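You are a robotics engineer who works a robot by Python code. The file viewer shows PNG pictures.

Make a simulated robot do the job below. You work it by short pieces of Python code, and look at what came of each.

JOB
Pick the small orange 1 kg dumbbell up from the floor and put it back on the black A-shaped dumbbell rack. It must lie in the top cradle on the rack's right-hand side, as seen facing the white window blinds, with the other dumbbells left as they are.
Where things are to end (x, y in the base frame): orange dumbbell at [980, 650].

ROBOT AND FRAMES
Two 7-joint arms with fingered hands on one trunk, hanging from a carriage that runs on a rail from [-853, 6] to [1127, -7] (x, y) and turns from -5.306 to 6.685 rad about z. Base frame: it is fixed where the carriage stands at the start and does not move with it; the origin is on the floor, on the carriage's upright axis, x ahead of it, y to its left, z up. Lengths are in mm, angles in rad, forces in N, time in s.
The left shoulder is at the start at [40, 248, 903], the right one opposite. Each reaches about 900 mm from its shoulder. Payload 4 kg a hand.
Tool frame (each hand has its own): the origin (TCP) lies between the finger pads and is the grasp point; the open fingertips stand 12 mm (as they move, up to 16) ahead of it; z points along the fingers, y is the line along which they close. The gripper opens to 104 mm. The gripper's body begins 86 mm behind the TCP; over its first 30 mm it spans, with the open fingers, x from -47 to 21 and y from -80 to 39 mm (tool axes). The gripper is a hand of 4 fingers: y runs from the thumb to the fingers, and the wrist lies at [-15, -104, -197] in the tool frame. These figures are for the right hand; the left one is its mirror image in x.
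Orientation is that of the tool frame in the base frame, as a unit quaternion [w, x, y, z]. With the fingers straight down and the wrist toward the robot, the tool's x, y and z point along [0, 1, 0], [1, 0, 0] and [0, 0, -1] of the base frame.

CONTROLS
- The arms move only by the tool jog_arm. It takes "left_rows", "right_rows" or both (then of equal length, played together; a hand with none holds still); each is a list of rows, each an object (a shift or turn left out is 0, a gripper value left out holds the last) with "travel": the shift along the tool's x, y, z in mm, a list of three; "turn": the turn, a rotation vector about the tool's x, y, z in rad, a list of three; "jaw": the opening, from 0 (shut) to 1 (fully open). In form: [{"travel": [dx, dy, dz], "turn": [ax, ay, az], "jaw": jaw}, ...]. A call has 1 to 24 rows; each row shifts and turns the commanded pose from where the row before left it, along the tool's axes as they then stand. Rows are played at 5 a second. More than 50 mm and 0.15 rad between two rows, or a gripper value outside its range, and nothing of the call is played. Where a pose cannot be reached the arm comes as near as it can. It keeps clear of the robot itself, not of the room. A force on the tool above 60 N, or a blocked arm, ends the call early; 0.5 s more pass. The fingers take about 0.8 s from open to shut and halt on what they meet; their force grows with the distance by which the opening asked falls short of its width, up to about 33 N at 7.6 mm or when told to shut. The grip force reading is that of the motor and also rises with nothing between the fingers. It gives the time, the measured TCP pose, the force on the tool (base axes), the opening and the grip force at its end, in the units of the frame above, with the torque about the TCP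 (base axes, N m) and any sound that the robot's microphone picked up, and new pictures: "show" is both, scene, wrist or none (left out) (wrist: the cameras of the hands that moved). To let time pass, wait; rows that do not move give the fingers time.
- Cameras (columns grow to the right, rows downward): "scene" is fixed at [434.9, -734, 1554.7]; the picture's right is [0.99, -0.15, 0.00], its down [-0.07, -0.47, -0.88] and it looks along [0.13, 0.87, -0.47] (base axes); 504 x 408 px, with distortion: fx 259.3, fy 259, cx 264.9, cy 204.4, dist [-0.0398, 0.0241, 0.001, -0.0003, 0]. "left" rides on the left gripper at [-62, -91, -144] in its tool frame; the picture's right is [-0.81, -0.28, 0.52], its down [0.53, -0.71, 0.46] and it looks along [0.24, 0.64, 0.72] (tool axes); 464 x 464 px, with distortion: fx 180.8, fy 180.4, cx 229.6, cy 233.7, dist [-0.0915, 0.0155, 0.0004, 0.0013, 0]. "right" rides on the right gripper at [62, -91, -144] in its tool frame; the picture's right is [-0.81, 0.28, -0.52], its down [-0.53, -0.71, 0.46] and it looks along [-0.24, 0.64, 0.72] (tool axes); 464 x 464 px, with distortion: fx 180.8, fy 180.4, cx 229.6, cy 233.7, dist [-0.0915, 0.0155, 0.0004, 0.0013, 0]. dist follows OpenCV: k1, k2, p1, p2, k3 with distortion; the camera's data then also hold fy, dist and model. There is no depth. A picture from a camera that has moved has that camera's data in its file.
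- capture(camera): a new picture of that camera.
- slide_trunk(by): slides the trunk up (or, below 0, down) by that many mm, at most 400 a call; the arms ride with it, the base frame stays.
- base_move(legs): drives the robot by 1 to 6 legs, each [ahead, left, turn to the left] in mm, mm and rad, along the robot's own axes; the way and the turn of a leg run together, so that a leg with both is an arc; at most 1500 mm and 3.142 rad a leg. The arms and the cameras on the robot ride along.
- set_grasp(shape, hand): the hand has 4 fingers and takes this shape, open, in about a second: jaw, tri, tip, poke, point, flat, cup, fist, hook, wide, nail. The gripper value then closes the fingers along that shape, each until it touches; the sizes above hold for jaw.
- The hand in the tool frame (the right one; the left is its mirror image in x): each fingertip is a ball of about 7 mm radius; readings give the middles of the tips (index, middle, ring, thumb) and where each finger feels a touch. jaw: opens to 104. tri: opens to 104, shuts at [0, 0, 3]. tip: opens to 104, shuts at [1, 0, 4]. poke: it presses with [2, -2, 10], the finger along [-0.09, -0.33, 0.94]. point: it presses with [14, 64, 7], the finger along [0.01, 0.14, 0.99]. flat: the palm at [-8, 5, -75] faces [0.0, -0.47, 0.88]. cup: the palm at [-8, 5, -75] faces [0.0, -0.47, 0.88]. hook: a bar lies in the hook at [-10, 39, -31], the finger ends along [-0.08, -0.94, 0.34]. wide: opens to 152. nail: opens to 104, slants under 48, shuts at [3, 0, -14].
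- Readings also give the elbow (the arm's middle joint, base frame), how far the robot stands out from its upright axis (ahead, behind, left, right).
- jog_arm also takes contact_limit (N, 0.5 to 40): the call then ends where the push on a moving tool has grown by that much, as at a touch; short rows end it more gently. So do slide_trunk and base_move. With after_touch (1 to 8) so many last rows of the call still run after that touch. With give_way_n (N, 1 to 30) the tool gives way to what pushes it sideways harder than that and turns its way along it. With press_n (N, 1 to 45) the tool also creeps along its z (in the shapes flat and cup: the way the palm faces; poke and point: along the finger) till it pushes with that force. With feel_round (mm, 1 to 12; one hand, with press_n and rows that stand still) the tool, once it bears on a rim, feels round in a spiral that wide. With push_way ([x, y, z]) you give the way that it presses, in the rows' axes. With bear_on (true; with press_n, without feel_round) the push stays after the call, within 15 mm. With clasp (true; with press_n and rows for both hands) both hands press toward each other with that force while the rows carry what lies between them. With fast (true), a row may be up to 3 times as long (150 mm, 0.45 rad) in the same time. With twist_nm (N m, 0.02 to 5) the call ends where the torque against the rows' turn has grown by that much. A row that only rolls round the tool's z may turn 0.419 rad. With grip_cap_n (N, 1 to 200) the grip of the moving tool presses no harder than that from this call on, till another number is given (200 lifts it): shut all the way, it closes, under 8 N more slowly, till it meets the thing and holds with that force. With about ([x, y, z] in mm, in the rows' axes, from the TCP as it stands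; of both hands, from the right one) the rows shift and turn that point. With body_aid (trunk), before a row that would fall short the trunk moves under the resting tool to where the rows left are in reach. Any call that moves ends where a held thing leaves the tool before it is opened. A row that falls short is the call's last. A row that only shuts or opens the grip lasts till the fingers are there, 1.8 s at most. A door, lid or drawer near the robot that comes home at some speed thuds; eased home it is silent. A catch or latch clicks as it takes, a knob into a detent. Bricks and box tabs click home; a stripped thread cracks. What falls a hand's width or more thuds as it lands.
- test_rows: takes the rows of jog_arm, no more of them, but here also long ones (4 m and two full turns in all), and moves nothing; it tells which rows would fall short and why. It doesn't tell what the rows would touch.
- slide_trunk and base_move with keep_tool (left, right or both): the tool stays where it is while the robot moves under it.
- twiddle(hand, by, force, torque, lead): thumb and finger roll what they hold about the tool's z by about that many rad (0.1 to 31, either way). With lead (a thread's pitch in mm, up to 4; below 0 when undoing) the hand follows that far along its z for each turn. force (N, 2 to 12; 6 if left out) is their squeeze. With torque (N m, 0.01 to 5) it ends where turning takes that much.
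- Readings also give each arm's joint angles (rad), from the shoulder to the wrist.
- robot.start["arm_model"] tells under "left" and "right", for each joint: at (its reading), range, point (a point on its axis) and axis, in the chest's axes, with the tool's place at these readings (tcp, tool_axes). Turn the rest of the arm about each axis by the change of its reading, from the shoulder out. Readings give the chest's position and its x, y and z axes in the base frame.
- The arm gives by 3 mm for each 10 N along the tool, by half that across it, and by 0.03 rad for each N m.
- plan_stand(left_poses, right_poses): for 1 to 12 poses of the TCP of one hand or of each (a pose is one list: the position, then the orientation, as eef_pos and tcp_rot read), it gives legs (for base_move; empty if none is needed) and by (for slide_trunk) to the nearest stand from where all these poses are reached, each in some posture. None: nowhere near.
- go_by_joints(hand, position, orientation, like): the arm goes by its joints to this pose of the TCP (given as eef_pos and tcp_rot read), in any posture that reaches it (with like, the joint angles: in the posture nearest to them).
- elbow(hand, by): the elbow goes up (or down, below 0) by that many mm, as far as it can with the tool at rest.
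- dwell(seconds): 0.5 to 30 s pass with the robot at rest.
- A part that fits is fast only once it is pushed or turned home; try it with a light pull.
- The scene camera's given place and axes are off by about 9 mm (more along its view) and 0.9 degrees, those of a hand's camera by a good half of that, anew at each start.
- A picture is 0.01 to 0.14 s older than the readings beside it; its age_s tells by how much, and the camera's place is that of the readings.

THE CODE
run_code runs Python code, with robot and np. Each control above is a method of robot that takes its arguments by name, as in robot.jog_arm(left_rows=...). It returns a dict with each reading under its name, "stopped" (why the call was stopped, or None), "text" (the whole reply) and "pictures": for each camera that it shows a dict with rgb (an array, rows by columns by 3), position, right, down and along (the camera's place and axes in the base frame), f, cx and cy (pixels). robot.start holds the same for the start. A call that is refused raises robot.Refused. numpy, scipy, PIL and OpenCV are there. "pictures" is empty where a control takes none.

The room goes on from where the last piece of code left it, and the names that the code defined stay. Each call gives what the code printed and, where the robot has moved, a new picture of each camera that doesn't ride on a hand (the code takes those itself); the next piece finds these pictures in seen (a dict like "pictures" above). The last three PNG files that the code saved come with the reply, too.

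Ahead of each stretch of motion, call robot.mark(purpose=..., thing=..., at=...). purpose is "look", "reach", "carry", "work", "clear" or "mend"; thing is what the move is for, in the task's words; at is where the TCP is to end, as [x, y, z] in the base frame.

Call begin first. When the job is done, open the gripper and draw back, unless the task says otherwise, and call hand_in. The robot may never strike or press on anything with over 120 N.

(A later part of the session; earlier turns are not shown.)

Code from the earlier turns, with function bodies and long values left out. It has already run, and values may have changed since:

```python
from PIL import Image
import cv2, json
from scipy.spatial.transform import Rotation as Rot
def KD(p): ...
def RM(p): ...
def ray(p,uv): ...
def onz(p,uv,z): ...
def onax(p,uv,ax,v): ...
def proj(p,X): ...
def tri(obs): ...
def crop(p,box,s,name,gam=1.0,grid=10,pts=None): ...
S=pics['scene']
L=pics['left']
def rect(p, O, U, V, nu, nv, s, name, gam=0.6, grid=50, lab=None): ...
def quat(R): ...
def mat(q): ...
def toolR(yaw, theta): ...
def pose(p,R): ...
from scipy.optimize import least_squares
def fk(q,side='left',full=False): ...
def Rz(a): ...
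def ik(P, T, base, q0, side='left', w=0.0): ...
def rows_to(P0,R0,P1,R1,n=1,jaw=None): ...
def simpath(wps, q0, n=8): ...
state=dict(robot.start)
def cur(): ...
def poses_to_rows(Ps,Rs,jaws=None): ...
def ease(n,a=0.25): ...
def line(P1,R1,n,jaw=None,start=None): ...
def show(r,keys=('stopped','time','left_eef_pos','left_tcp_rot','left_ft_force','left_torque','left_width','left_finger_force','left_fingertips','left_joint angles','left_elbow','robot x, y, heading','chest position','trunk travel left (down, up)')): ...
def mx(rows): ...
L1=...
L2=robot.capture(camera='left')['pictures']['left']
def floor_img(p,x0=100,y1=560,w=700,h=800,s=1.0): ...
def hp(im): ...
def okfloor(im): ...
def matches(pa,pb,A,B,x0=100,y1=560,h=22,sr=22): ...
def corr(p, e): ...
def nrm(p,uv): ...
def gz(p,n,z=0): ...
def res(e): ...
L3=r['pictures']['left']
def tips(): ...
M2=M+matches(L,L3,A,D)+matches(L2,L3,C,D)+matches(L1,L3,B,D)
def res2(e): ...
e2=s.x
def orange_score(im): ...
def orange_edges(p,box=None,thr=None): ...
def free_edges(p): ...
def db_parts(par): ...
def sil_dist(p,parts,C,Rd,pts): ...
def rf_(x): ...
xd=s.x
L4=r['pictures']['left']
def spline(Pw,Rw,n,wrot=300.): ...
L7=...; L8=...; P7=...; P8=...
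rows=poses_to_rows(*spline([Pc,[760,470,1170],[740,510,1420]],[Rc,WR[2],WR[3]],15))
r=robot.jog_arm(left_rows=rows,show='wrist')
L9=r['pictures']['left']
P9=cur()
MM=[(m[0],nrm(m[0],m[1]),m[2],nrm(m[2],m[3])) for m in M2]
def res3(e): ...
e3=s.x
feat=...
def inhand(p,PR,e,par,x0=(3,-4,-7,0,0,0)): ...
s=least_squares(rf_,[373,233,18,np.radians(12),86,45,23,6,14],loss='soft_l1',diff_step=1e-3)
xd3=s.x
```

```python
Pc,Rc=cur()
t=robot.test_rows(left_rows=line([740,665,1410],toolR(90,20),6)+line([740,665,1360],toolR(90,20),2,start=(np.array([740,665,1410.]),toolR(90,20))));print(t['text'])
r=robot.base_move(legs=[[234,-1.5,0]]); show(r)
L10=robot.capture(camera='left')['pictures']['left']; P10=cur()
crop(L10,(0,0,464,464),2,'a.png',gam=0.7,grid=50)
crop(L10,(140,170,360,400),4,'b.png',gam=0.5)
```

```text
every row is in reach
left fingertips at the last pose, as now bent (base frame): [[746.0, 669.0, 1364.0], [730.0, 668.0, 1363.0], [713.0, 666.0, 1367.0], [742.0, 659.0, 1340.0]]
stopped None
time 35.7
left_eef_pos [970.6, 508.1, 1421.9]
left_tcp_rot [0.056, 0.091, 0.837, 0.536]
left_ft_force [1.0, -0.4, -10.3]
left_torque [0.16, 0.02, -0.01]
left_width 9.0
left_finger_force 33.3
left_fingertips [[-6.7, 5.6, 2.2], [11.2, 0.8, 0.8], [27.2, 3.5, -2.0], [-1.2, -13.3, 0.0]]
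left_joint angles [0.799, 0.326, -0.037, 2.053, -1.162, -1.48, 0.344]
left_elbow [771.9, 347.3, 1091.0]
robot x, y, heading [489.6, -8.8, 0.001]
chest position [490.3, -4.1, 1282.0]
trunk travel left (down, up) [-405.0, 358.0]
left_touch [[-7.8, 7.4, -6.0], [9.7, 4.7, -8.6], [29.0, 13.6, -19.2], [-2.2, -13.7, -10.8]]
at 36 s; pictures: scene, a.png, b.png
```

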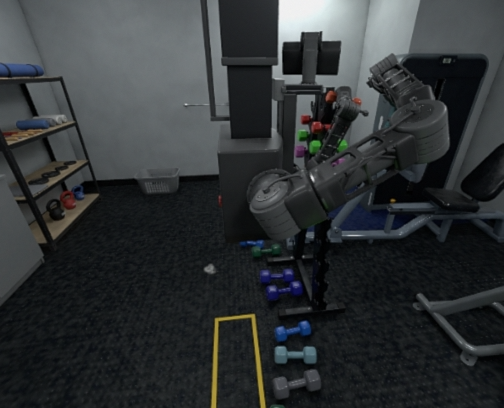

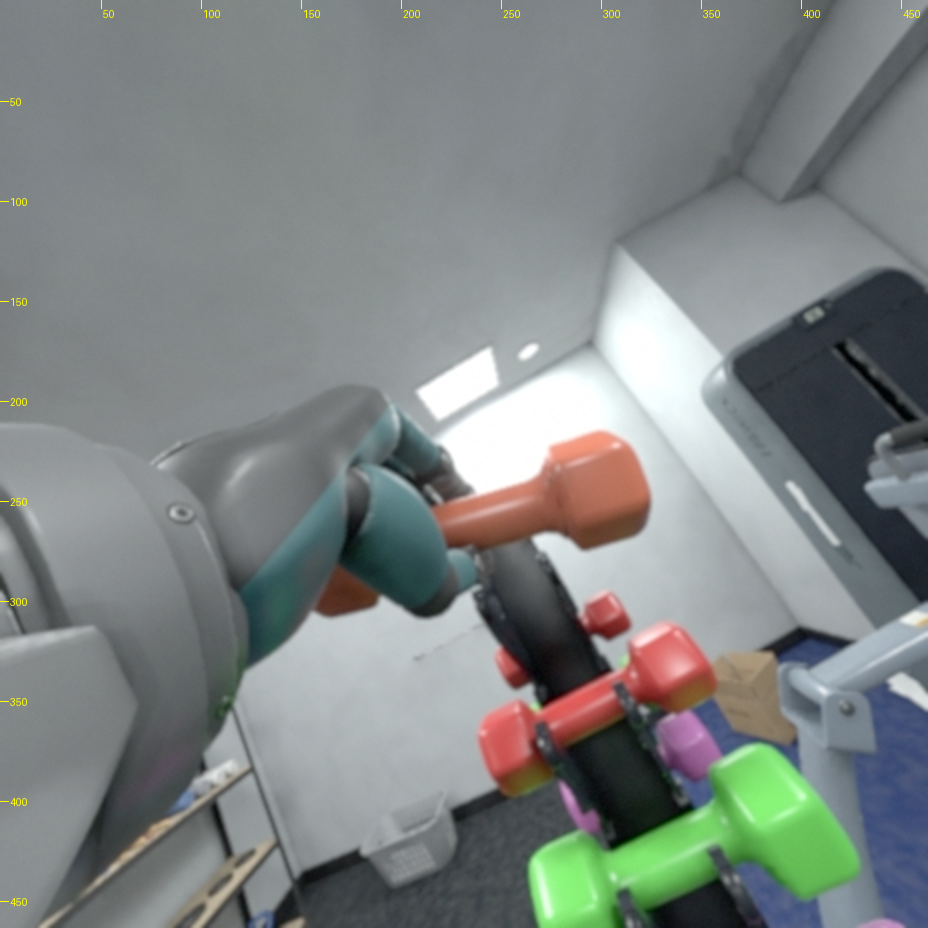

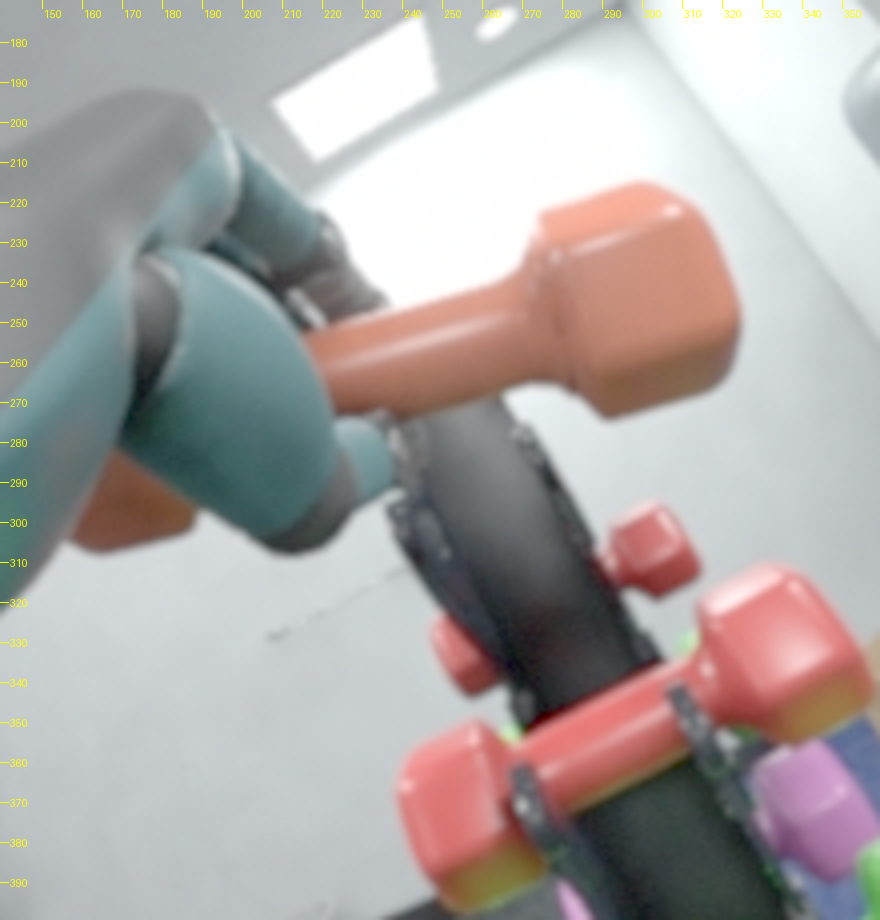

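```python
def edges2(p,P,extra_excl=()):
    im=cv2.resize(p['rgb'],None,fx=4,fy=4,interpolation=cv2.INTER_CUBIC).astype(np.float32)
    sc=im[...,0]-0.5*(im[...,1]+im[...,2])
    hsv=cv2.cvtColor(im.clip(0,255).astype(np.uint8),cv2.COLOR_RGB2HSV)
    m=((sc>32)&(hsv[...,0]>=3)&(hsv[...,0]<16)).astype(np.uint8)
    m=cv2.morphologyEx(m,cv2.MORPH_CLOSE,np.ones((9,9)));m=cv2.morphologyEx(m,cv2.MORPH_OPEN,np.ones((9,9)))
    cs,_=cv2.findContours(m,cv2.RETR_EXTERNAL,cv2.CHAIN_APPROX_NONE)
    cs=[c for c in cs if cv2.contourArea(c)>1500]
    pts=(np.vstack([c[:,0,:] for c in cs]).astype(float)+.5)/4-.5
    return pts[::5]
pts=edges2(L10,P10[0])
keep=((pts[:,0]>240)&(pts[:,1]<280))|((pts[:,0]<187)&(pts[:,1]>302)&(pts[:,0]>158))|((pts[:,0]>221)&(pts[:,1]<255)&(pts[:,0]<=240))
pts10=pts[keep]
def fit_hand(p,PR,e,par,pts,touch,x0=(0,-4,-12,0,0,0),wt=1.0):
    P,R=PR; pc=corr(p,e); parts=db_parts(par); touch=np.array([t for t in touch if t is not None],float)
    def Rd(x): return Rot.from_rotvec([0,x[4],x[5]]).as_matrix()@Rot.from_rotvec([x[3],0,0]).as_matrix()
    def f(x):
        a=Rd(x)[:,0]; d=touch-x[:3]; d=d-np.outer(d@a,a)
        return np.r_[sil_dist(pc,parts,P+R@x[:3],R@Rd(x),pts)*0.5,wt*(np.linalg.norm(d,axis=1)-(par[4]-1.0))]
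    best=None
    for roll in (0,0.35,0.7):
        x=np.array(x0,float); x[3]=roll
        s=least_squares(f,x,loss='soft_l1',x_scale=[1,1,1,.05,.02,.02])
        if best is None or s.cost<best.cost: best=s
    return best.x,Rd(best.x),np.median(abs(best.fun[:-len(touch)]))*2,best.fun[-len(touch):]/wt
e25=(e2+e3)/2
for nm,e,par in (('e2',e2,xd[4:]),('e25',e25,(xd[4:]+xd3[4:])/2),('e3',e3,xd3[4:])):
  for wt in (0.01,1,4):
    x,Rd,err,tr=fit_hand(L10,P10,e,par,pts10,state['left_touch'],wt=wt)
    print(nm,wt,x[:3],np.degrees(x[3:]),round(err,2),tr,'axis',P10[1]@Rd[:,0])
crop(L10,(140,190,340,330),5,'a.png',gam=0.7,pts=pts10)
print(P10[1].T@np.array(state['left_torque']),P10[1].T@np.array(state['left_ft_force']))
```

```text
e2 0.01 [-5.554  6.789  0.462] [20.385 18.46   6.224] 0.7 [-5.805 -7.249 -4.579 10.506] axis [-0.972 -0.037  0.233]
e2 1 [-5.122  7.735  3.212] [19.35  15.978  6.963] 0.7 [-3.075 -3.803 -0.518 12.778] axis [-0.974  0.008  0.227]
e2 4 [ -6.264   0.052 -13.491] [ 8.48  24.905  3.981] 0.99 [-2.871 -0.876  2.144  1.826] axis [-0.958 -0.154  0.241]
e25 0.01 [-6.436  5.524 -6.331] [20.372 18.642  6.155] 0.7 [-10.46   -8.546  -8.334   7.423] axis [-0.972 -0.04   0.233]
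e25 1 [ -7.644   2.837 -12.519] [19.329 23.629  4.381] 0.72 [-4.893 -1.893 -0.706  4.75 ] axis [-0.962 -0.131  0.239]
e25 4 [ -6.108   1.168 -15.419] [69.907 20.972  5.794] 0.87 [-1.906 -0.218  0.308  3.568] axis [-0.967 -0.079  0.243]
e3 0.01 [ -7.262   4.289 -13.052] [20.386 18.641  6.165] 0.7 [-4.945 -2.555 -4.329  6.421] axis [-0.972 -0.04   0.233]
e3 1 [ -7.613   3.261 -15.478] [20.076 20.444  5.605] 0.66 [-2.406  0.228 -0.674  6.042] axis [-0.969 -0.072  0.236]
e3 4 [ -7.313   2.632 -16.264] [18.715 19.882  5.772] 0.7 [-1.495  0.751 -0.103  5.637] axis [-0.97  -0.062  0.235]
[-0.152  0.014  0.053] [-1.101 -9.425  4.149]
at 36 s; pictures: a.png
```

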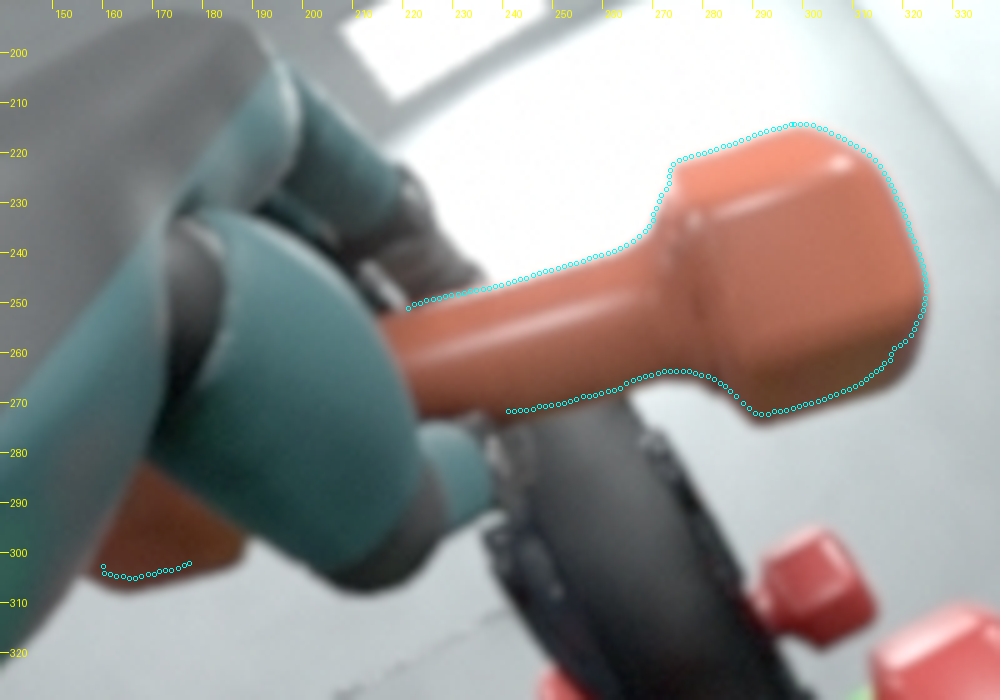

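```python
from scipy.ndimage import map_coordinates, gaussian_filter
def contour_refined(p,thr=24):
    f=p['rgb'].astype(np.float32)
    im=cv2.resize(f,None,fx=4,fy=4,interpolation=cv2.INTER_CUBIC)
    sc=im[...,0]-0.5*(im[...,1]+im[...,2])
    hsv=cv2.cvtColor(im.clip(0,255).astype(np.uint8),cv2.COLOR_RGB2HSV)
    m=((sc>thr)&(hsv[...,0]>=2)&(hsv[...,0]<16)).astype(np.uint8)
    m=cv2.morphologyEx(m,cv2.MORPH_CLOSE,np.ones((9,9)));m=cv2.morphologyEx(m,cv2.MORPH_OPEN,np.ones((9,9)))
    cs,_=cv2.findContours(m,cv2.RETR_EXTERNAL,cv2.CHAIN_APPROX_NONE)
    out=[]
    for c in cs:
        if cv2.contourArea(c)<1500: continue
        c=(c[:,0,:].astype(float)+.5)/4-.5
        for i in range(0,len(c),5):
            t=c[(i+8)%len(c)]-c[i-8]; n=np.array([t[1],-t[0]])/ (np.linalg.norm(t)+1e-9)
            ss=np.arange(-4,4.01,0.25); xy=c[i]+ss[:,None]*n
            pr=np.stack([map_coordinates(f[...,k],[xy[:,1],xy[:,0]],order=3) for k in range(3)],1)
            g=np.linalg.norm(pr[4:]-pr[:-4],axis=1); j=np.argmax(g)
            if j in (0,len(g)-1): continue
            out.append(c[i]+ss[j+2]*n)
    return np.array(out)
pts=contour_refined(L10)
keep=((pts[:,0]>243)&(pts[:,1]<280)&(pts[:,1]>205))|((pts[:,0]<186)&(pts[:,1]>302)&(pts[:,1]<312)&(pts[:,0]>160))|((pts[:,0]>223)&(pts[:,1]<255)&(pts[:,0]<=243))
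pts10=pts[keep]
crop(L10,(140,190,340,330),5,'a.png',gam=0.7,pts=pts10)
def free2(p):
    pts=contour_refined(p,35)
    hsv=p['rgb'].astype(int)
    teal=((hsv[...,1]-hsv[...,0]>14)&(hsv[...,2]-hsv[...,0]>14)).astype(np.uint8)
    teal=cv2.morphologyEx(teal,cv2.MORPH_OPEN,np.ones((3,3))); teal=cv2.dilate(teal,np.ones((23,23)))
    return np.array([q for q in pts if not teal[int(q[1]),int(q[0])]])
FE=[(p,free2(p)) for p in (L,L1,L2,L3,L4)]
crop(L4,(140,190,340,340),5,'b.png',gam=0.7,pts=FE[4][1])
for nm,e in (('e2',e2),('e25',e25),('e3',e3)):
    views=[(corr(p,e),q) for p,q in FE]
    s=least_squares(rf_,[373,233,18,np.radians(12),86,45,23,6,14],loss='soft_l1',diff_step=1e-3); print(nm,s.x,np.median(abs(s.fun))); par=s.x[4:]
    for wt in (0.01,1,4):
        x,Rd,err,tr=fit_hand(L10,P10,e,par,pts10,state['left_touch'],wt=wt)
        print(nm,wt,x[:3],np.degrees(x[3:]),round(err,2),tr,'axis',P10[1]@Rd[:,0])
crop(L10,(220,255,350,400),7,'c.png',gam=0.5)
```

```text
e2 [371.64  235.711  16.636   0.21   82.273  43.944  23.663  10.2    13.73 ] 0.5102033095582854
e2 0.01 [-5.817  2.527 -4.816] [-29.297  17.993   6.78 ] 0.49 [ -7.421 -11.475  -5.5     4.614] axis [-0.971 -0.025  0.238]
e2 1 [ -6.5    -0.648 -11.145] [19.253 22.688  4.818] 0.65 [-3.425 -3.156  0.176  0.738] axis [-0.964 -0.113  0.239]
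e2 4 [ -5.164  -1.761 -13.917] [ 0.248 20.309  5.858] 0.68 [-1.104 -1.307  1.047 -0.05 ] axis [-0.969 -0.069  0.239]
e25 [371.495 235.52   21.692   0.21   82.304  43.978  23.667  10.175  13.736] 0.509091049041352
e25 0.01 [-5.829  2.504 -9.734] [30.735 17.585  6.903] 0.45 [-6.738 -6.924 -5.808  3.802] axis [-0.971 -0.018  0.237]
e25 1 [ -6.23    0.156 -14.297] [20.786 20.77   5.676] 0.59 [-2.243 -1.267  0.059  2.066] axis [-0.968 -0.077  0.24 ]
e25 4 [ -4.923  -0.809 -16.232] [ 0.543 18.035  6.742] 0.57 [-0.244 -0.23   0.287  1.503] axis [-0.971 -0.026  0.238]
e3 [371.342 235.337  26.774   0.211  82.34   43.987  23.681  10.208  13.74 ] 0.506679053406728
e3 0.01 [ -6.228   2.184 -14.973] [-29.301  17.998   6.757] 0.49 [-2.896 -1.695 -2.676  4.156] axis [-0.971 -0.026  0.238]
e3 1 [ -6.334   1.452 -16.57 ] [-30.366  18.978   6.407] 0.4 [-1.252  0.162 -0.446  3.989] axis [-0.97  -0.044  0.239]
e3 4 [ -5.764   0.711 -17.171] [20.726 18.077  6.634] 0.5 [-0.398  0.481 -0.093  3.413] axis [-0.971 -0.028  0.236]
at 36 s; pictures: a.png, b.png, c.png
```

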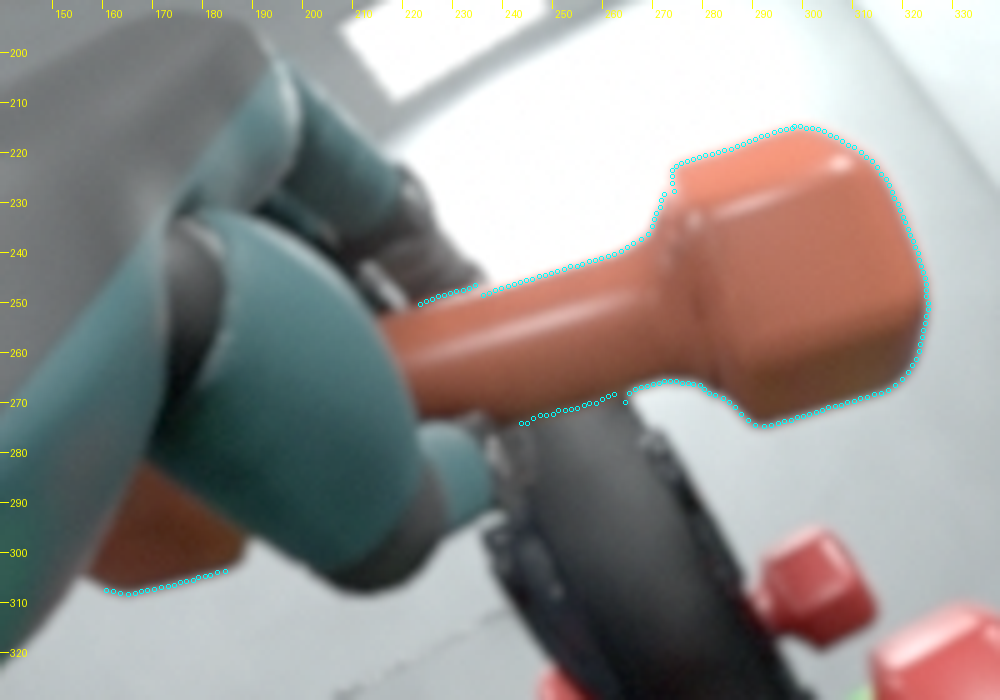

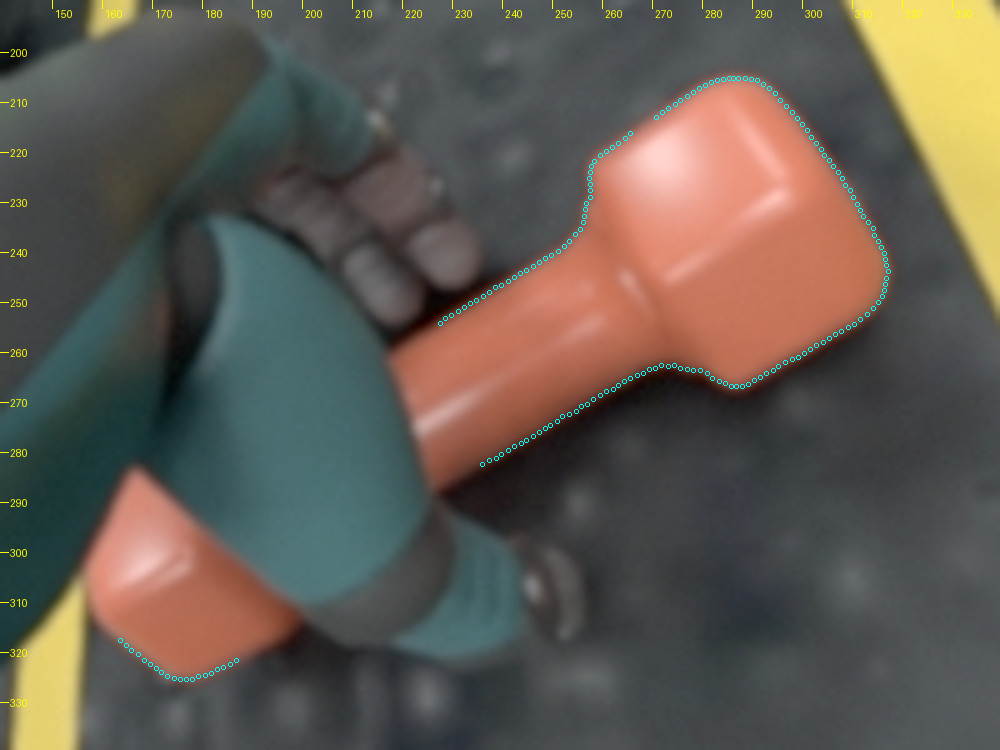

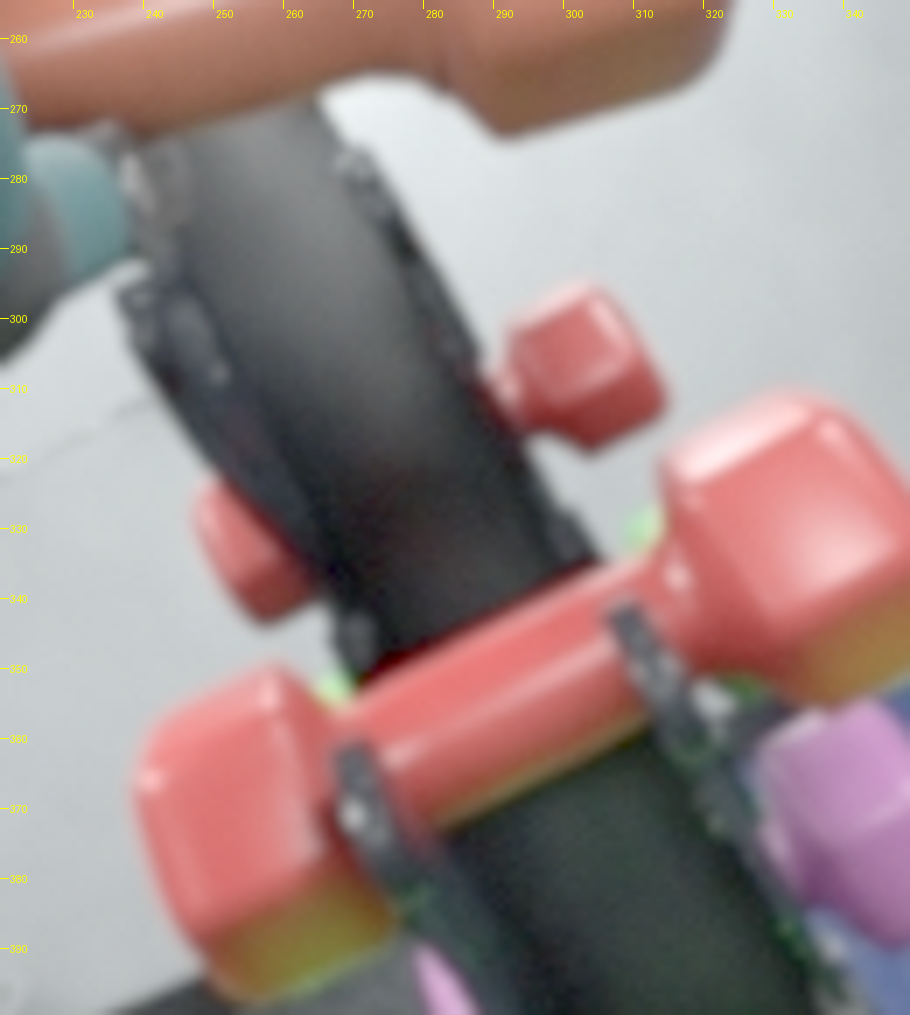

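```python
f3={'far prong':[(L8,(146.5,55)),(L9,(391,213)),(L10,(270,278.5))],'near prong':[(L8,(123,56.5)),(L9,(359.5,230)),(L10,(239,297.5))],
'red prong near':[(L8,(149.5,82)),(L9,(413,286)),(L10,(270.3,366))],'red prong far':[(L8,(173,78)),(L9,(450,263)),(L10,(310.5,345))]}
for nm,e in (('e2',e2),('e25',e25),('e3',e3)):
    print(nm)
    for k,o in f3.items(): print(' ',k,tri([(corr(p,e),uv) for p,uv in o]),tri([(corr(p,e),uv) for p,uv in o[1:]]))
rect(corr(L9,e25),(1006,740,1490),(0,-1,0),(0,0,-1),140,190,6,'a.png',gam=0.5,grid=20)
rect(corr(L10,e25),(900,640,1440),(1,0,0),(0,0,-1),160,200,5,'b.png',gam=0.5,grid=20)
rect(corr(L9,e25),(941,740,1490),(0,-1,0),(0,0,-1),140,190,6,'c.png',gam=0.7,grid=20);
```

```text
e2
  far prong (array([1006.266,  645.679, 1385.659]), [7.5, 4.1, 8.1]) (array([1001.699,  643.52 , 1387.613]), [5.0, 5.0])
  near prong (array([ 943.655,  645.066, 1386.994]), [5.7, 3.2, 4.3]) (array([ 940.871,  646.196, 1388.136]), [2.3, 2.3])
  red prong near (array([ 942.035,  618.737, 1282.835]), [6.5, 1.9, 5.2]) (array([ 938.495,  617.087, 1285.347]), [1.7, 1.7])
  red prong far (array([1007.663,  619.353, 1281.531]), [7.9, 2.1, 6.2]) (array([1002.773,  617.415, 1284.731]), [1.6, 1.6])
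e25
  far prong (array([1004.731,  641.703, 1387.971]), [5.7, 3.8, 7.4]) (array([1000.911,  638.896, 1389.605]), [5.0, 5.0])
  near prong (array([ 942.119,  641.183, 1389.245]), [4.1, 2.4, 3.7]) (array([ 940.073,  641.552, 1390.118]), [2.3, 2.3])
  red prong near (array([ 940.415,  614.533, 1285.08 ]), [4.7, 1.1, 4.3]) (array([ 937.721,  612.44 , 1287.319]), [1.6, 1.6])
  red prong far (array([1006.002,  615.071, 1283.898]), [6.1, 1.2, 5.2]) (array([1002.006,  612.783, 1286.712]), [1.6, 1.6])
e3
  far prong (array([1003.196,  637.728, 1390.283]), [4.0, 3.9, 6.8]) (array([1000.123,  634.272, 1391.596]), [5.0, 5.0])
  near prong (array([ 940.583,  637.298, 1391.496]), [2.5, 2.0, 3.2]) (array([ 939.274,  636.908, 1392.099]), [2.3, 2.3])
  red prong near (array([ 938.795,  610.328, 1287.325]), [3.0, 0.8, 3.4]) (array([ 936.946,  607.794, 1289.291]), [1.6, 1.6])
  red prong far (array([1004.34 ,  610.79 , 1286.264]), [4.2, 0.5, 4.1]) (array([1001.238,  608.15 , 1288.693]), [1.6, 1.6])
at 36 s; pictures: a.png, b.png, c.png
```

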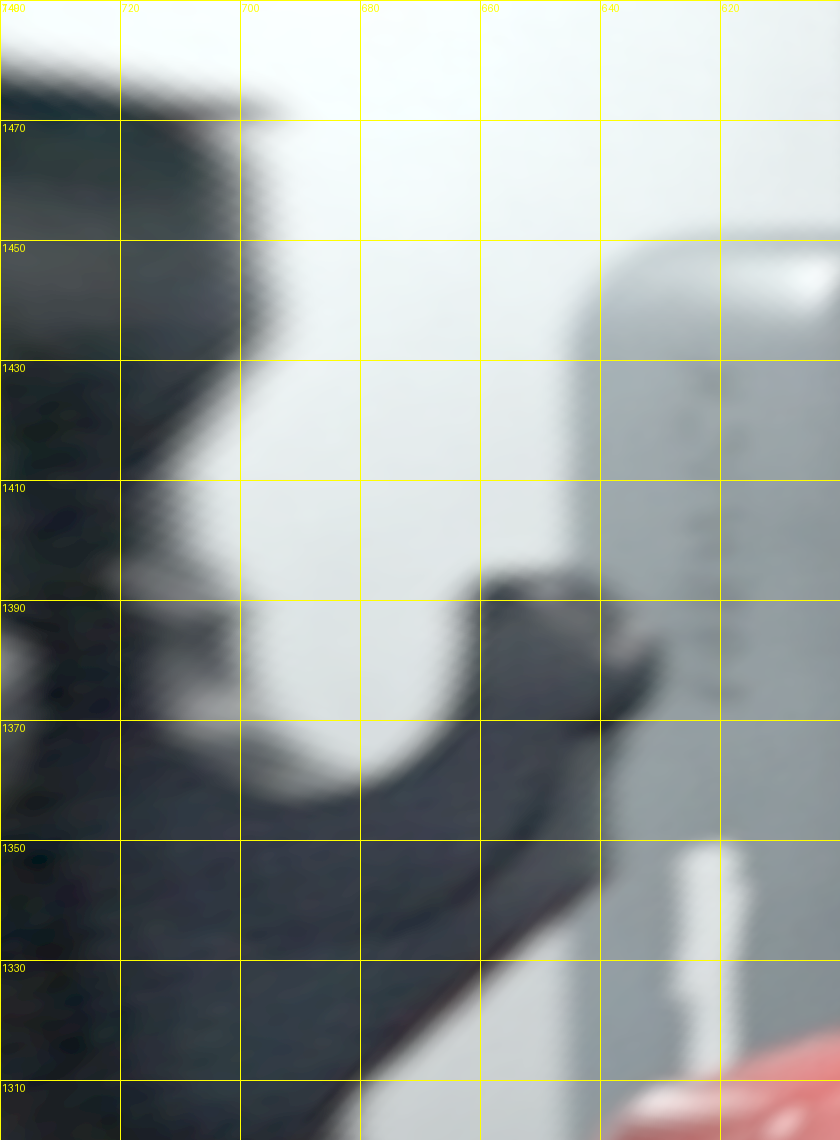

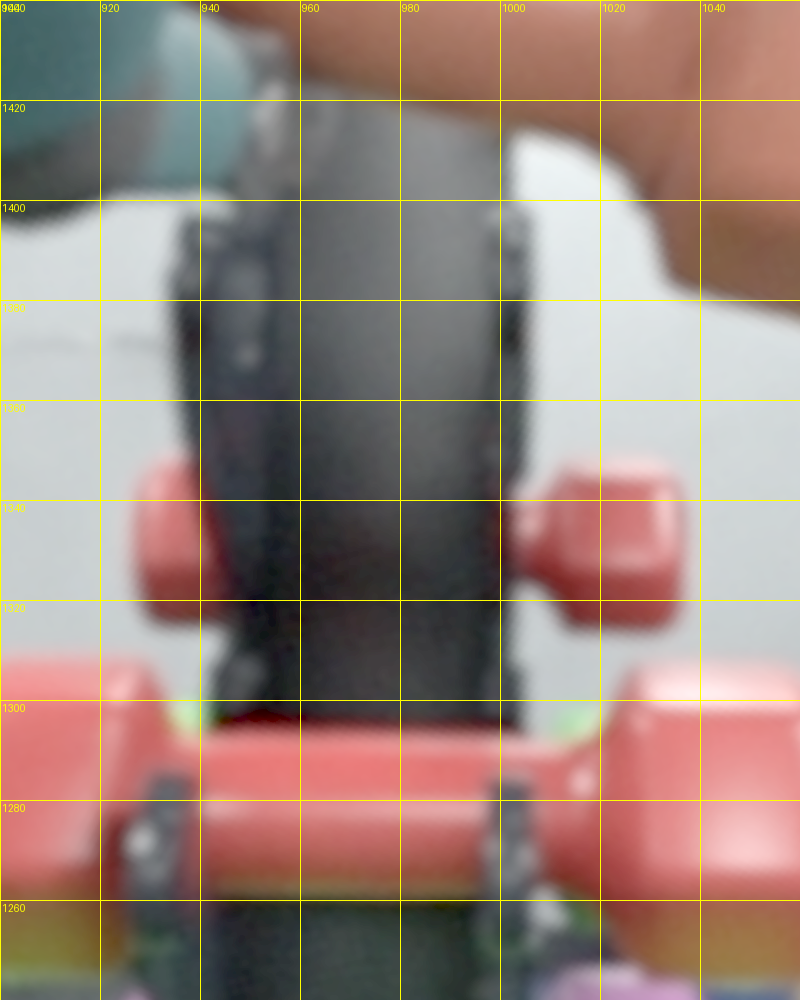

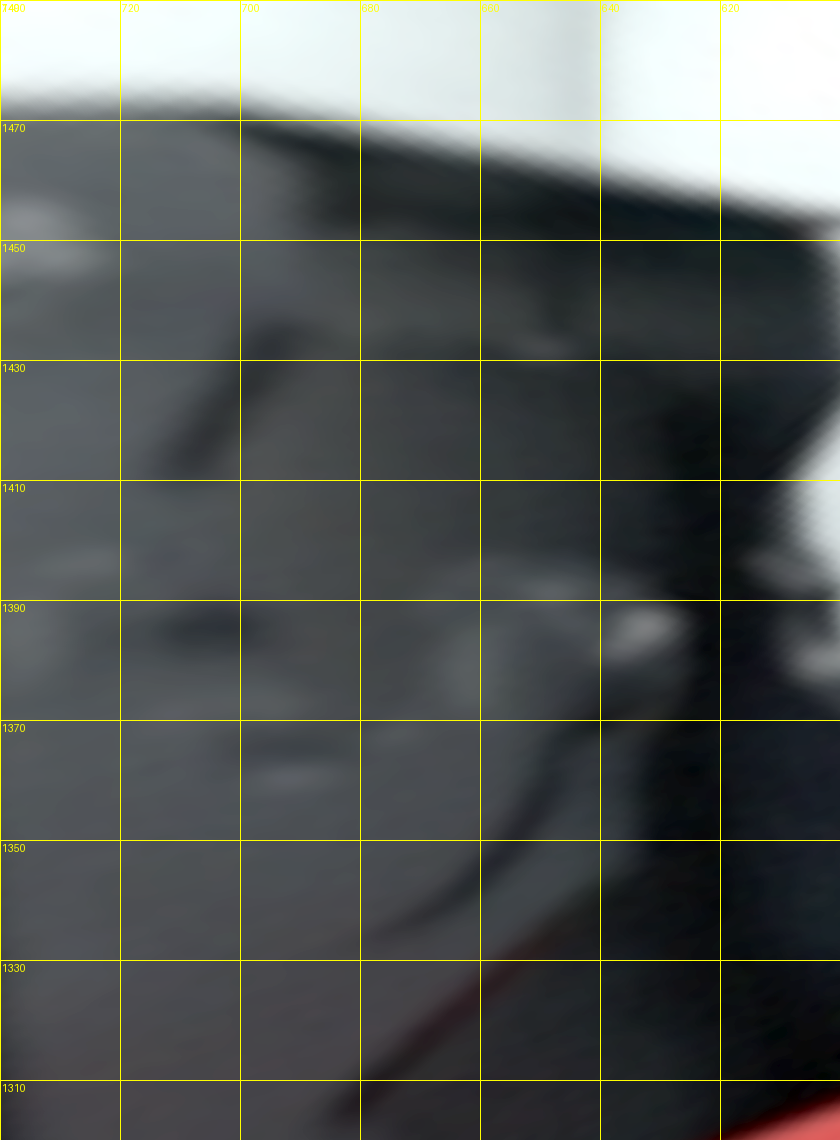

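```python
par25=np.array([82.3,43.98,23.67,10.18,13.74])
x,Rd,err,tr=fit_hand(L10,P10,e25,par25,pts10,state['left_touch'],wt=3); print(x,err,tr)
cH=x[:3].copy(); aH=Rd[:,0].copy()
def tool_for(C,theta,cH,aH,yaw=90):
    # frame in the tool: a (axis), u (near tool y), n (near tool z)
    n=np.array([0,0,1.])-aH*aH[2]; n/=np.linalg.norm(n); u=np.cross(n,aH)
    F=np.column_stack([aH,u,n]); R=toolR(yaw,theta)@F.T
    return np.array(C,float)-R@cH,R
# thumb and finger outline, put on their planes in the tool frame
def ontool(p,PR,uv,xp):
    o,d=ray(corr(p,e25),uv); o=PR[1].T@(o-PR[0]); d=PR[1].T@d; return o+d*(xp-o[0])/d[0]
for nm,uv in (('thumb tip',(240,283)),('thumb joint',(217,292)),('thumb base',(190,255))): print(nm,ontool(L10,P10,uv,-1))
Pa,Ra=tool_for([974,590,1420],12,cH,aH); Pb,_=tool_for([974,666,1418],12,cH,aH); Pd,_=tool_for([974,668,1372],12,cH,aH)
print(Pa,Ra,np.degrees(np.linalg.norm(Rot.from_matrix(cur()[1].T@Ra).as_rotvec())))
for t in state['left_fingertips']: print('tip',Pd+Ra@t)
for nm,t in (('cam',[-62,-91,-144]),('wrist',[15,-104,-197])): print(nm,Pd+Ra@t)
rows=line(Pa,Ra,8); print(mx(rows))
t=robot.test_rows(left_rows=rows+line(Pb,Ra,3,start=(Pa,Ra))+line(Pd,Ra,3,start=(Pb,Ra))+line(Pd+[0,-130,0],Ra,5,start=(Pd,Ra))); print(t['text'])
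```

```text
[ -5.055  -0.711 -16.069   0.009   0.322   0.114] 0.6183709042128458 [-0.445 -0.289  0.354  1.558]
thumb tip [ -1.    -12.36    5.165]
thumb joint [ -1.    -33.072 -41.965]
thumb base [ -1.    -10.167 -65.442]
[ 974.224  606.513 1416.602] [[-0.942 -0.112  0.315]
 [ 0.282  0.243  0.928]
 [-0.181  0.964 -0.197]] 17.172658509988395
tip [ 980.604  686.028 1374.774]
tip [ 963.832  688.605 1367.192]
tip [ 947.569  691.169 1367.455]
tip [ 976.846  680.944 1356.003]
cam [ 997.442  511.276 1320.53 ]
wrist [ 909.627  480.614 1304.551]
(np.float64(15.409699608040576), np.float64(0.046831161299987704))
every row is in reach
left fingertips at the last pose, as now bent (base frame): [[981.0, 556.0, 1376.0], [964.0, 559.0, 1368.0], [948.0, 561.0, 1367.0], [977.0, 551.0, 1357.0]]
at 36 s; pictures: scene
```

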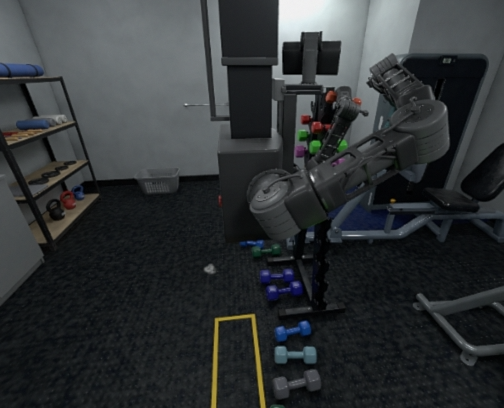

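```python
def rect_tool(p,PR,xp,name):
    from PIL import ImageDraw
    P,R=PR; s=6
    zs=-110+np.arange(140*s)/s; ys=70-np.arange(140*s)/s
    zz,yy=np.meshgrid(zs,ys); X=P+np.stack([xp+0*zz,yy,zz],-1)@R.T
    uv=proj(corr(p,e25),X.reshape(-1,3)).reshape(zz.shape+(2,)).astype(np.float32)
    im=cv2.remap(p['rgb'],uv[...,0],uv[...,1],cv2.INTER_CUBIC)
    I=Image.fromarray((255*(im/255.)**0.7).astype(np.uint8)); d=ImageDraw.Draw(I)
    for z in range(-100,30,20): d.line([(z+110)*s,0,(z+110)*s,840],fill=(255,255,0)); d.text(((z+110)*s+2,2),str(z),fill=(255,0,0))
    for y in range(-60,70,20): d.line([0,(70-y)*s,840,(70-y)*s],fill=(255,255,0)); d.text((2,(70-y)*s+2),str(y),fill=(255,0,0))
    I.save(name)
rect_tool(L10,P10,-6,'a.png')
Pr=(np.array(robot.start['left_eef_pos']),mat(robot.start['left_tcp_rot']))
crop(S,(225,175,290,245),12,'b.png',gam=0.6)
```

```text
at 36 s; pictures: a.png, b.png
```

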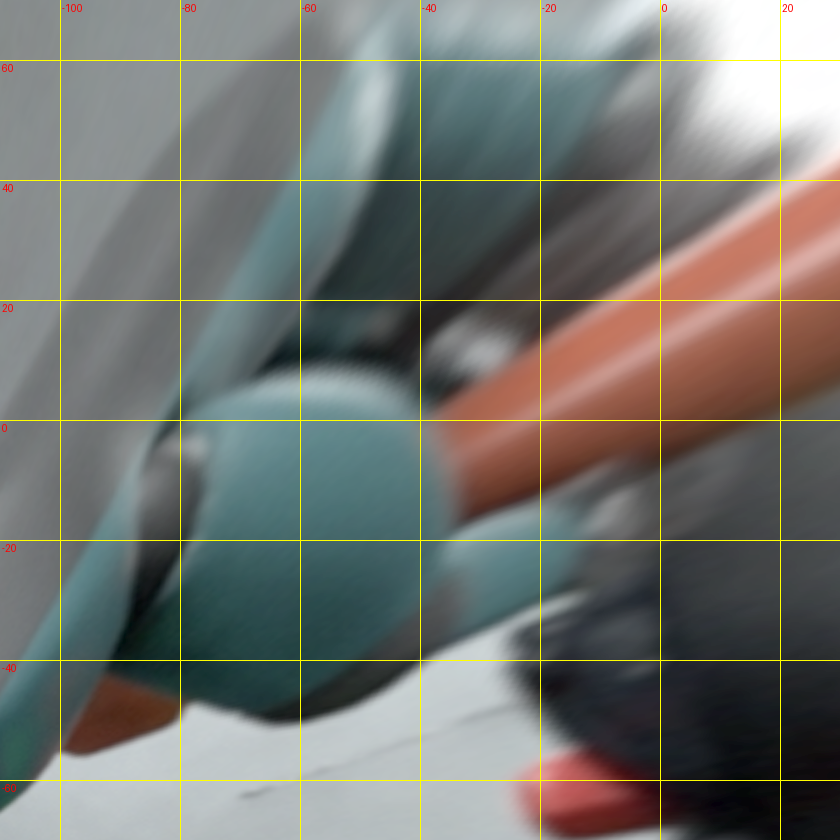

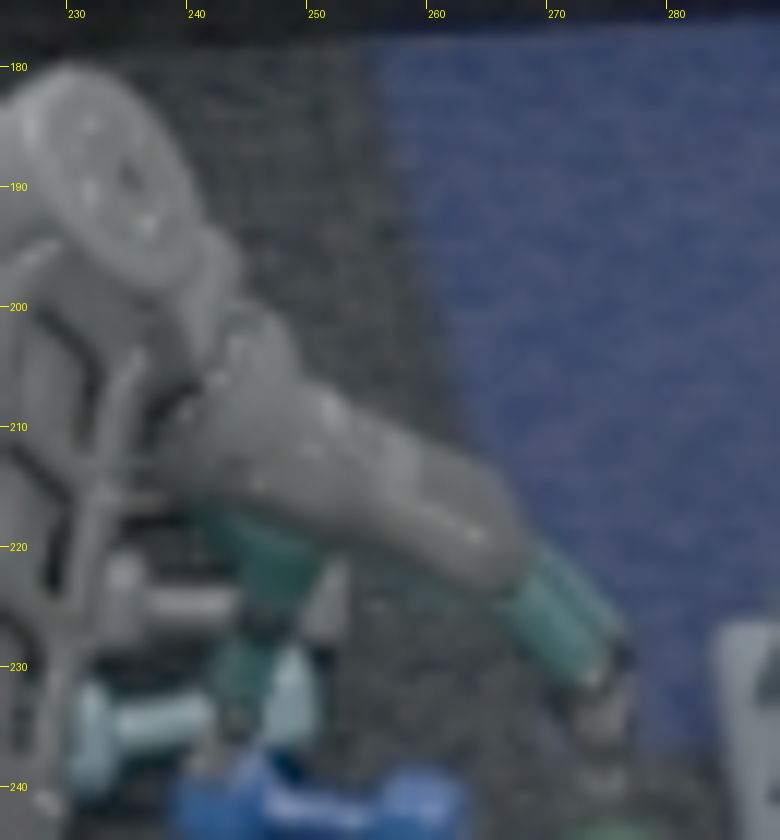

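```python
TH=14
Pa,Ra=tool_for([974,590,1420],TH,cH,aH)
rows=line(Pa,Ra,8)
robot.mark(purpose='carry',thing='orange dumbbell',at=[974,685,1370])
r=robot.jog_arm(left_rows=rows,show='wrist'); show(r)
L11=robot.capture(camera='left')['pictures']['left']; P11=cur(); T11=state['left_touch']
pts=contour_refined(L11)
crop(L11,(140,190,380,400),4,'a.png',gam=0.55,pts=pts)
rect(corr(L11,e25),(880,640,1470),(1,0,0),(0,0,-1),200,230,4.5,'b.png',gam=0.5,grid=20);
```

```text
stopped None
time 37.7
left_eef_pos [974.2, 606.8, 1414.9]
left_tcp_rot [0.161, 0.052, 0.783, 0.598]
left_ft_force [-0.4, 0.0, -9.5]
left_torque [0.18, 0.04, -0.01]
left_width 9.8
left_finger_force 33.1
left_fingertips [[-6.0, 3.1, 0.9], [9.5, -0.5, -1.4], [27.5, 0.9, -2.9], [-0.7, -11.0, 0.4]]
left_joint angles [0.604, 0.471, 0.19, 1.998, -1.094, -1.164, 0.757]
left_elbow [716.9, 398.4, 1063.4]
robot x, y, heading [489.7, -8.8, 0.001]
chest position [490.3, -4.1, 1282.4]
trunk travel left (down, up) [-405.0, 358.0]
left_touch [[-7.1, 9.9, -14.3], None, [30.7, 15.0, -21.9], [-1.9, -13.0, -14.0]]
left joints allow a turn about the tool's z of [5.061, -2.793]
at 38 s; pictures: scene, a.png, b.png
```

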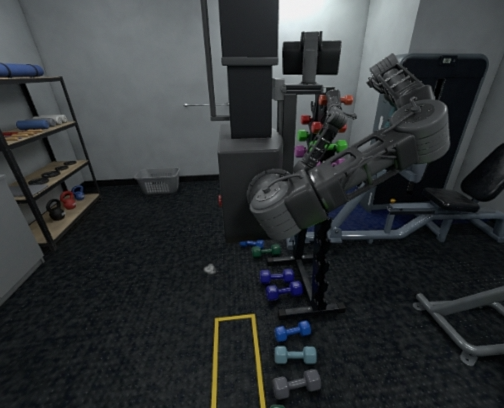

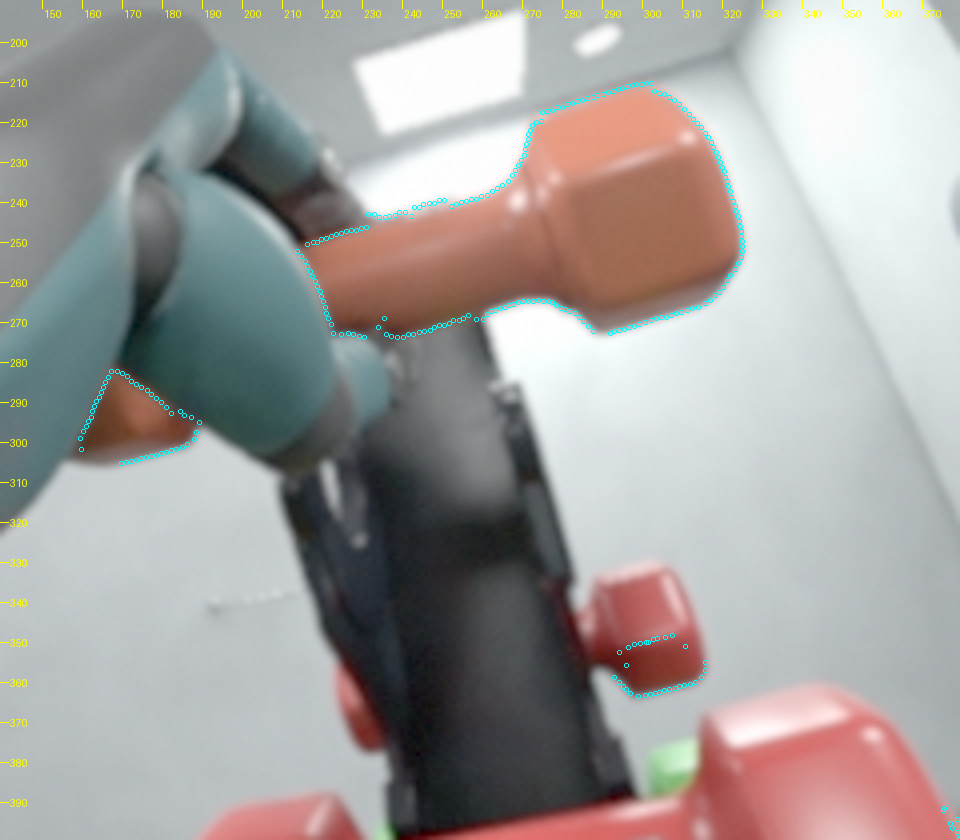

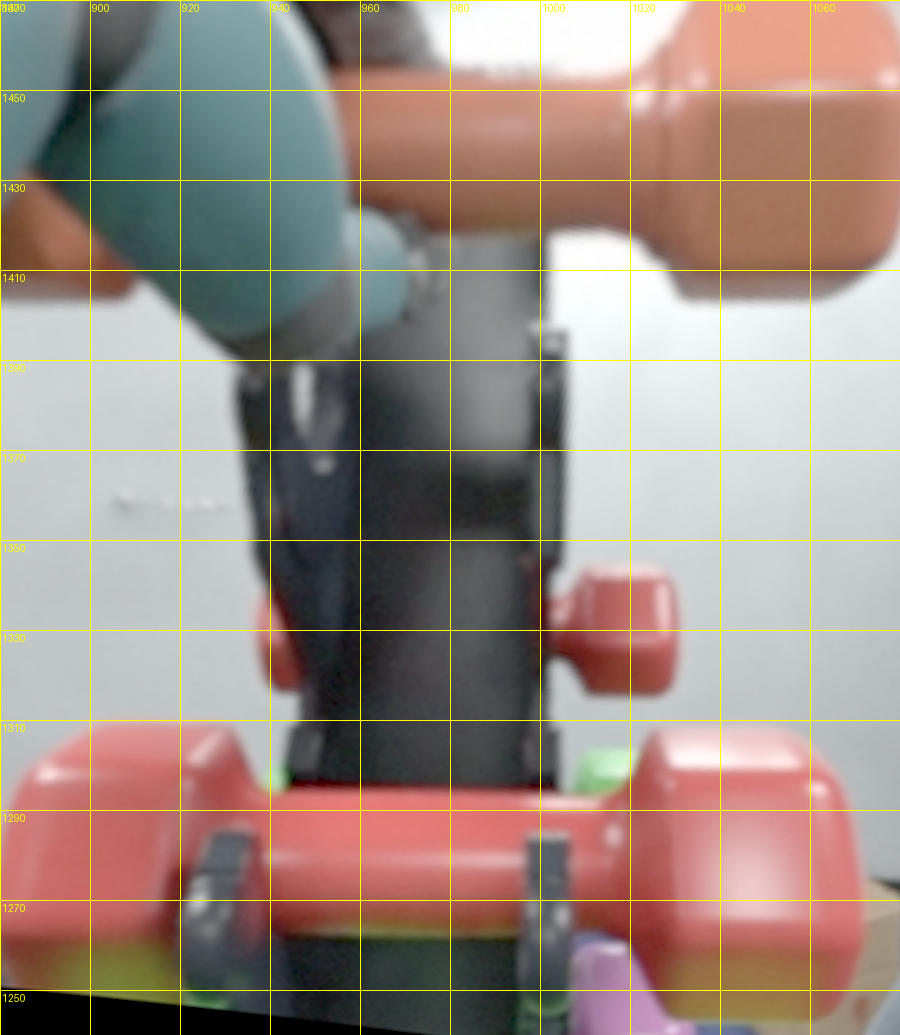

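```python
def keep_pts(pts):
    k=((pts[:,0]>243)&(pts[:,1]<280)&(pts[:,1]>200)&(pts[:,0]<335))|((pts[:,0]<186)&(pts[:,1]>300)&(pts[:,1]<312)&(pts[:,0]>162))|((pts[:,0]>216)&(pts[:,1]<252)&(pts[:,0]<=230))
    return pts[k]
pts11=keep_pts(contour_refined(L11))
for wt in (0.01,1,3):
    x,Rd,err,tr=fit_hand(L11,P11,e25,par25,pts11,T11,wt=wt,x0=(-5,0,-18,0,0.3,0.1))
    print(wt,x[:3],np.degrees(x[3:]),round(err,2),tr,'axis',P11[1]@Rd[:,0],'centre',P11[0]+P11[1]@x[:3])
print(tips())
for e in (e2,e25,e3):
    print(tri([(corr(L9,e),(386,209.5)),(corr(L11,e),(266,285.5)),(corr(L10,e),(269,276))]))
crop(L11,(195,260,305,370),8,'a.png',gam=0.45)
rect(corr(L11,e25),(938.5,740,1420),(0,-1,0),(0,0,-1),140,120,6,'b.png',gam=0.45,grid=20);
```

```text
0.01 [ -5.632   3.372 -14.528] [21.799 13.729  8.267] 0.33 [-6.066 -6.322  4.022] axis [-0.996  0.086  0.008] centre [ 974.565  592.825 1422.563]
1 [ -5.773   1.148 -18.89 ] [19.018 17.068  6.68 ] 0.49 [-2.898 -0.273  2.71 ] axis [-1.     0.023 -0.003] centre [ 973.573  588.152 1421.483]
3 [ -5.27    0.444 -19.718] [15.426 15.986  7.088] 0.48 [-1.887  0.107  2.253] axis [-0.999  0.043 -0.001] centre [ 972.916  587.332 1420.908]
[[ 979.795  606.848 1418.788]
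 [ 964.86   607.977 1412.943]
 [ 947.263  611.922 1411.206]
 [ 976.209  603.908 1404.448]]
(array([1003.13 ,  648.934, 1394.931]), [3.4, 1.7, 1.9])
(array([1002.091,  644.176, 1396.615]), [3.1, 1.0, 2.2])
(array([1001.051,  639.418, 1398.299]), [2.7, 0.3, 2.5])
at 38 s; pictures: a.png, b.png
```

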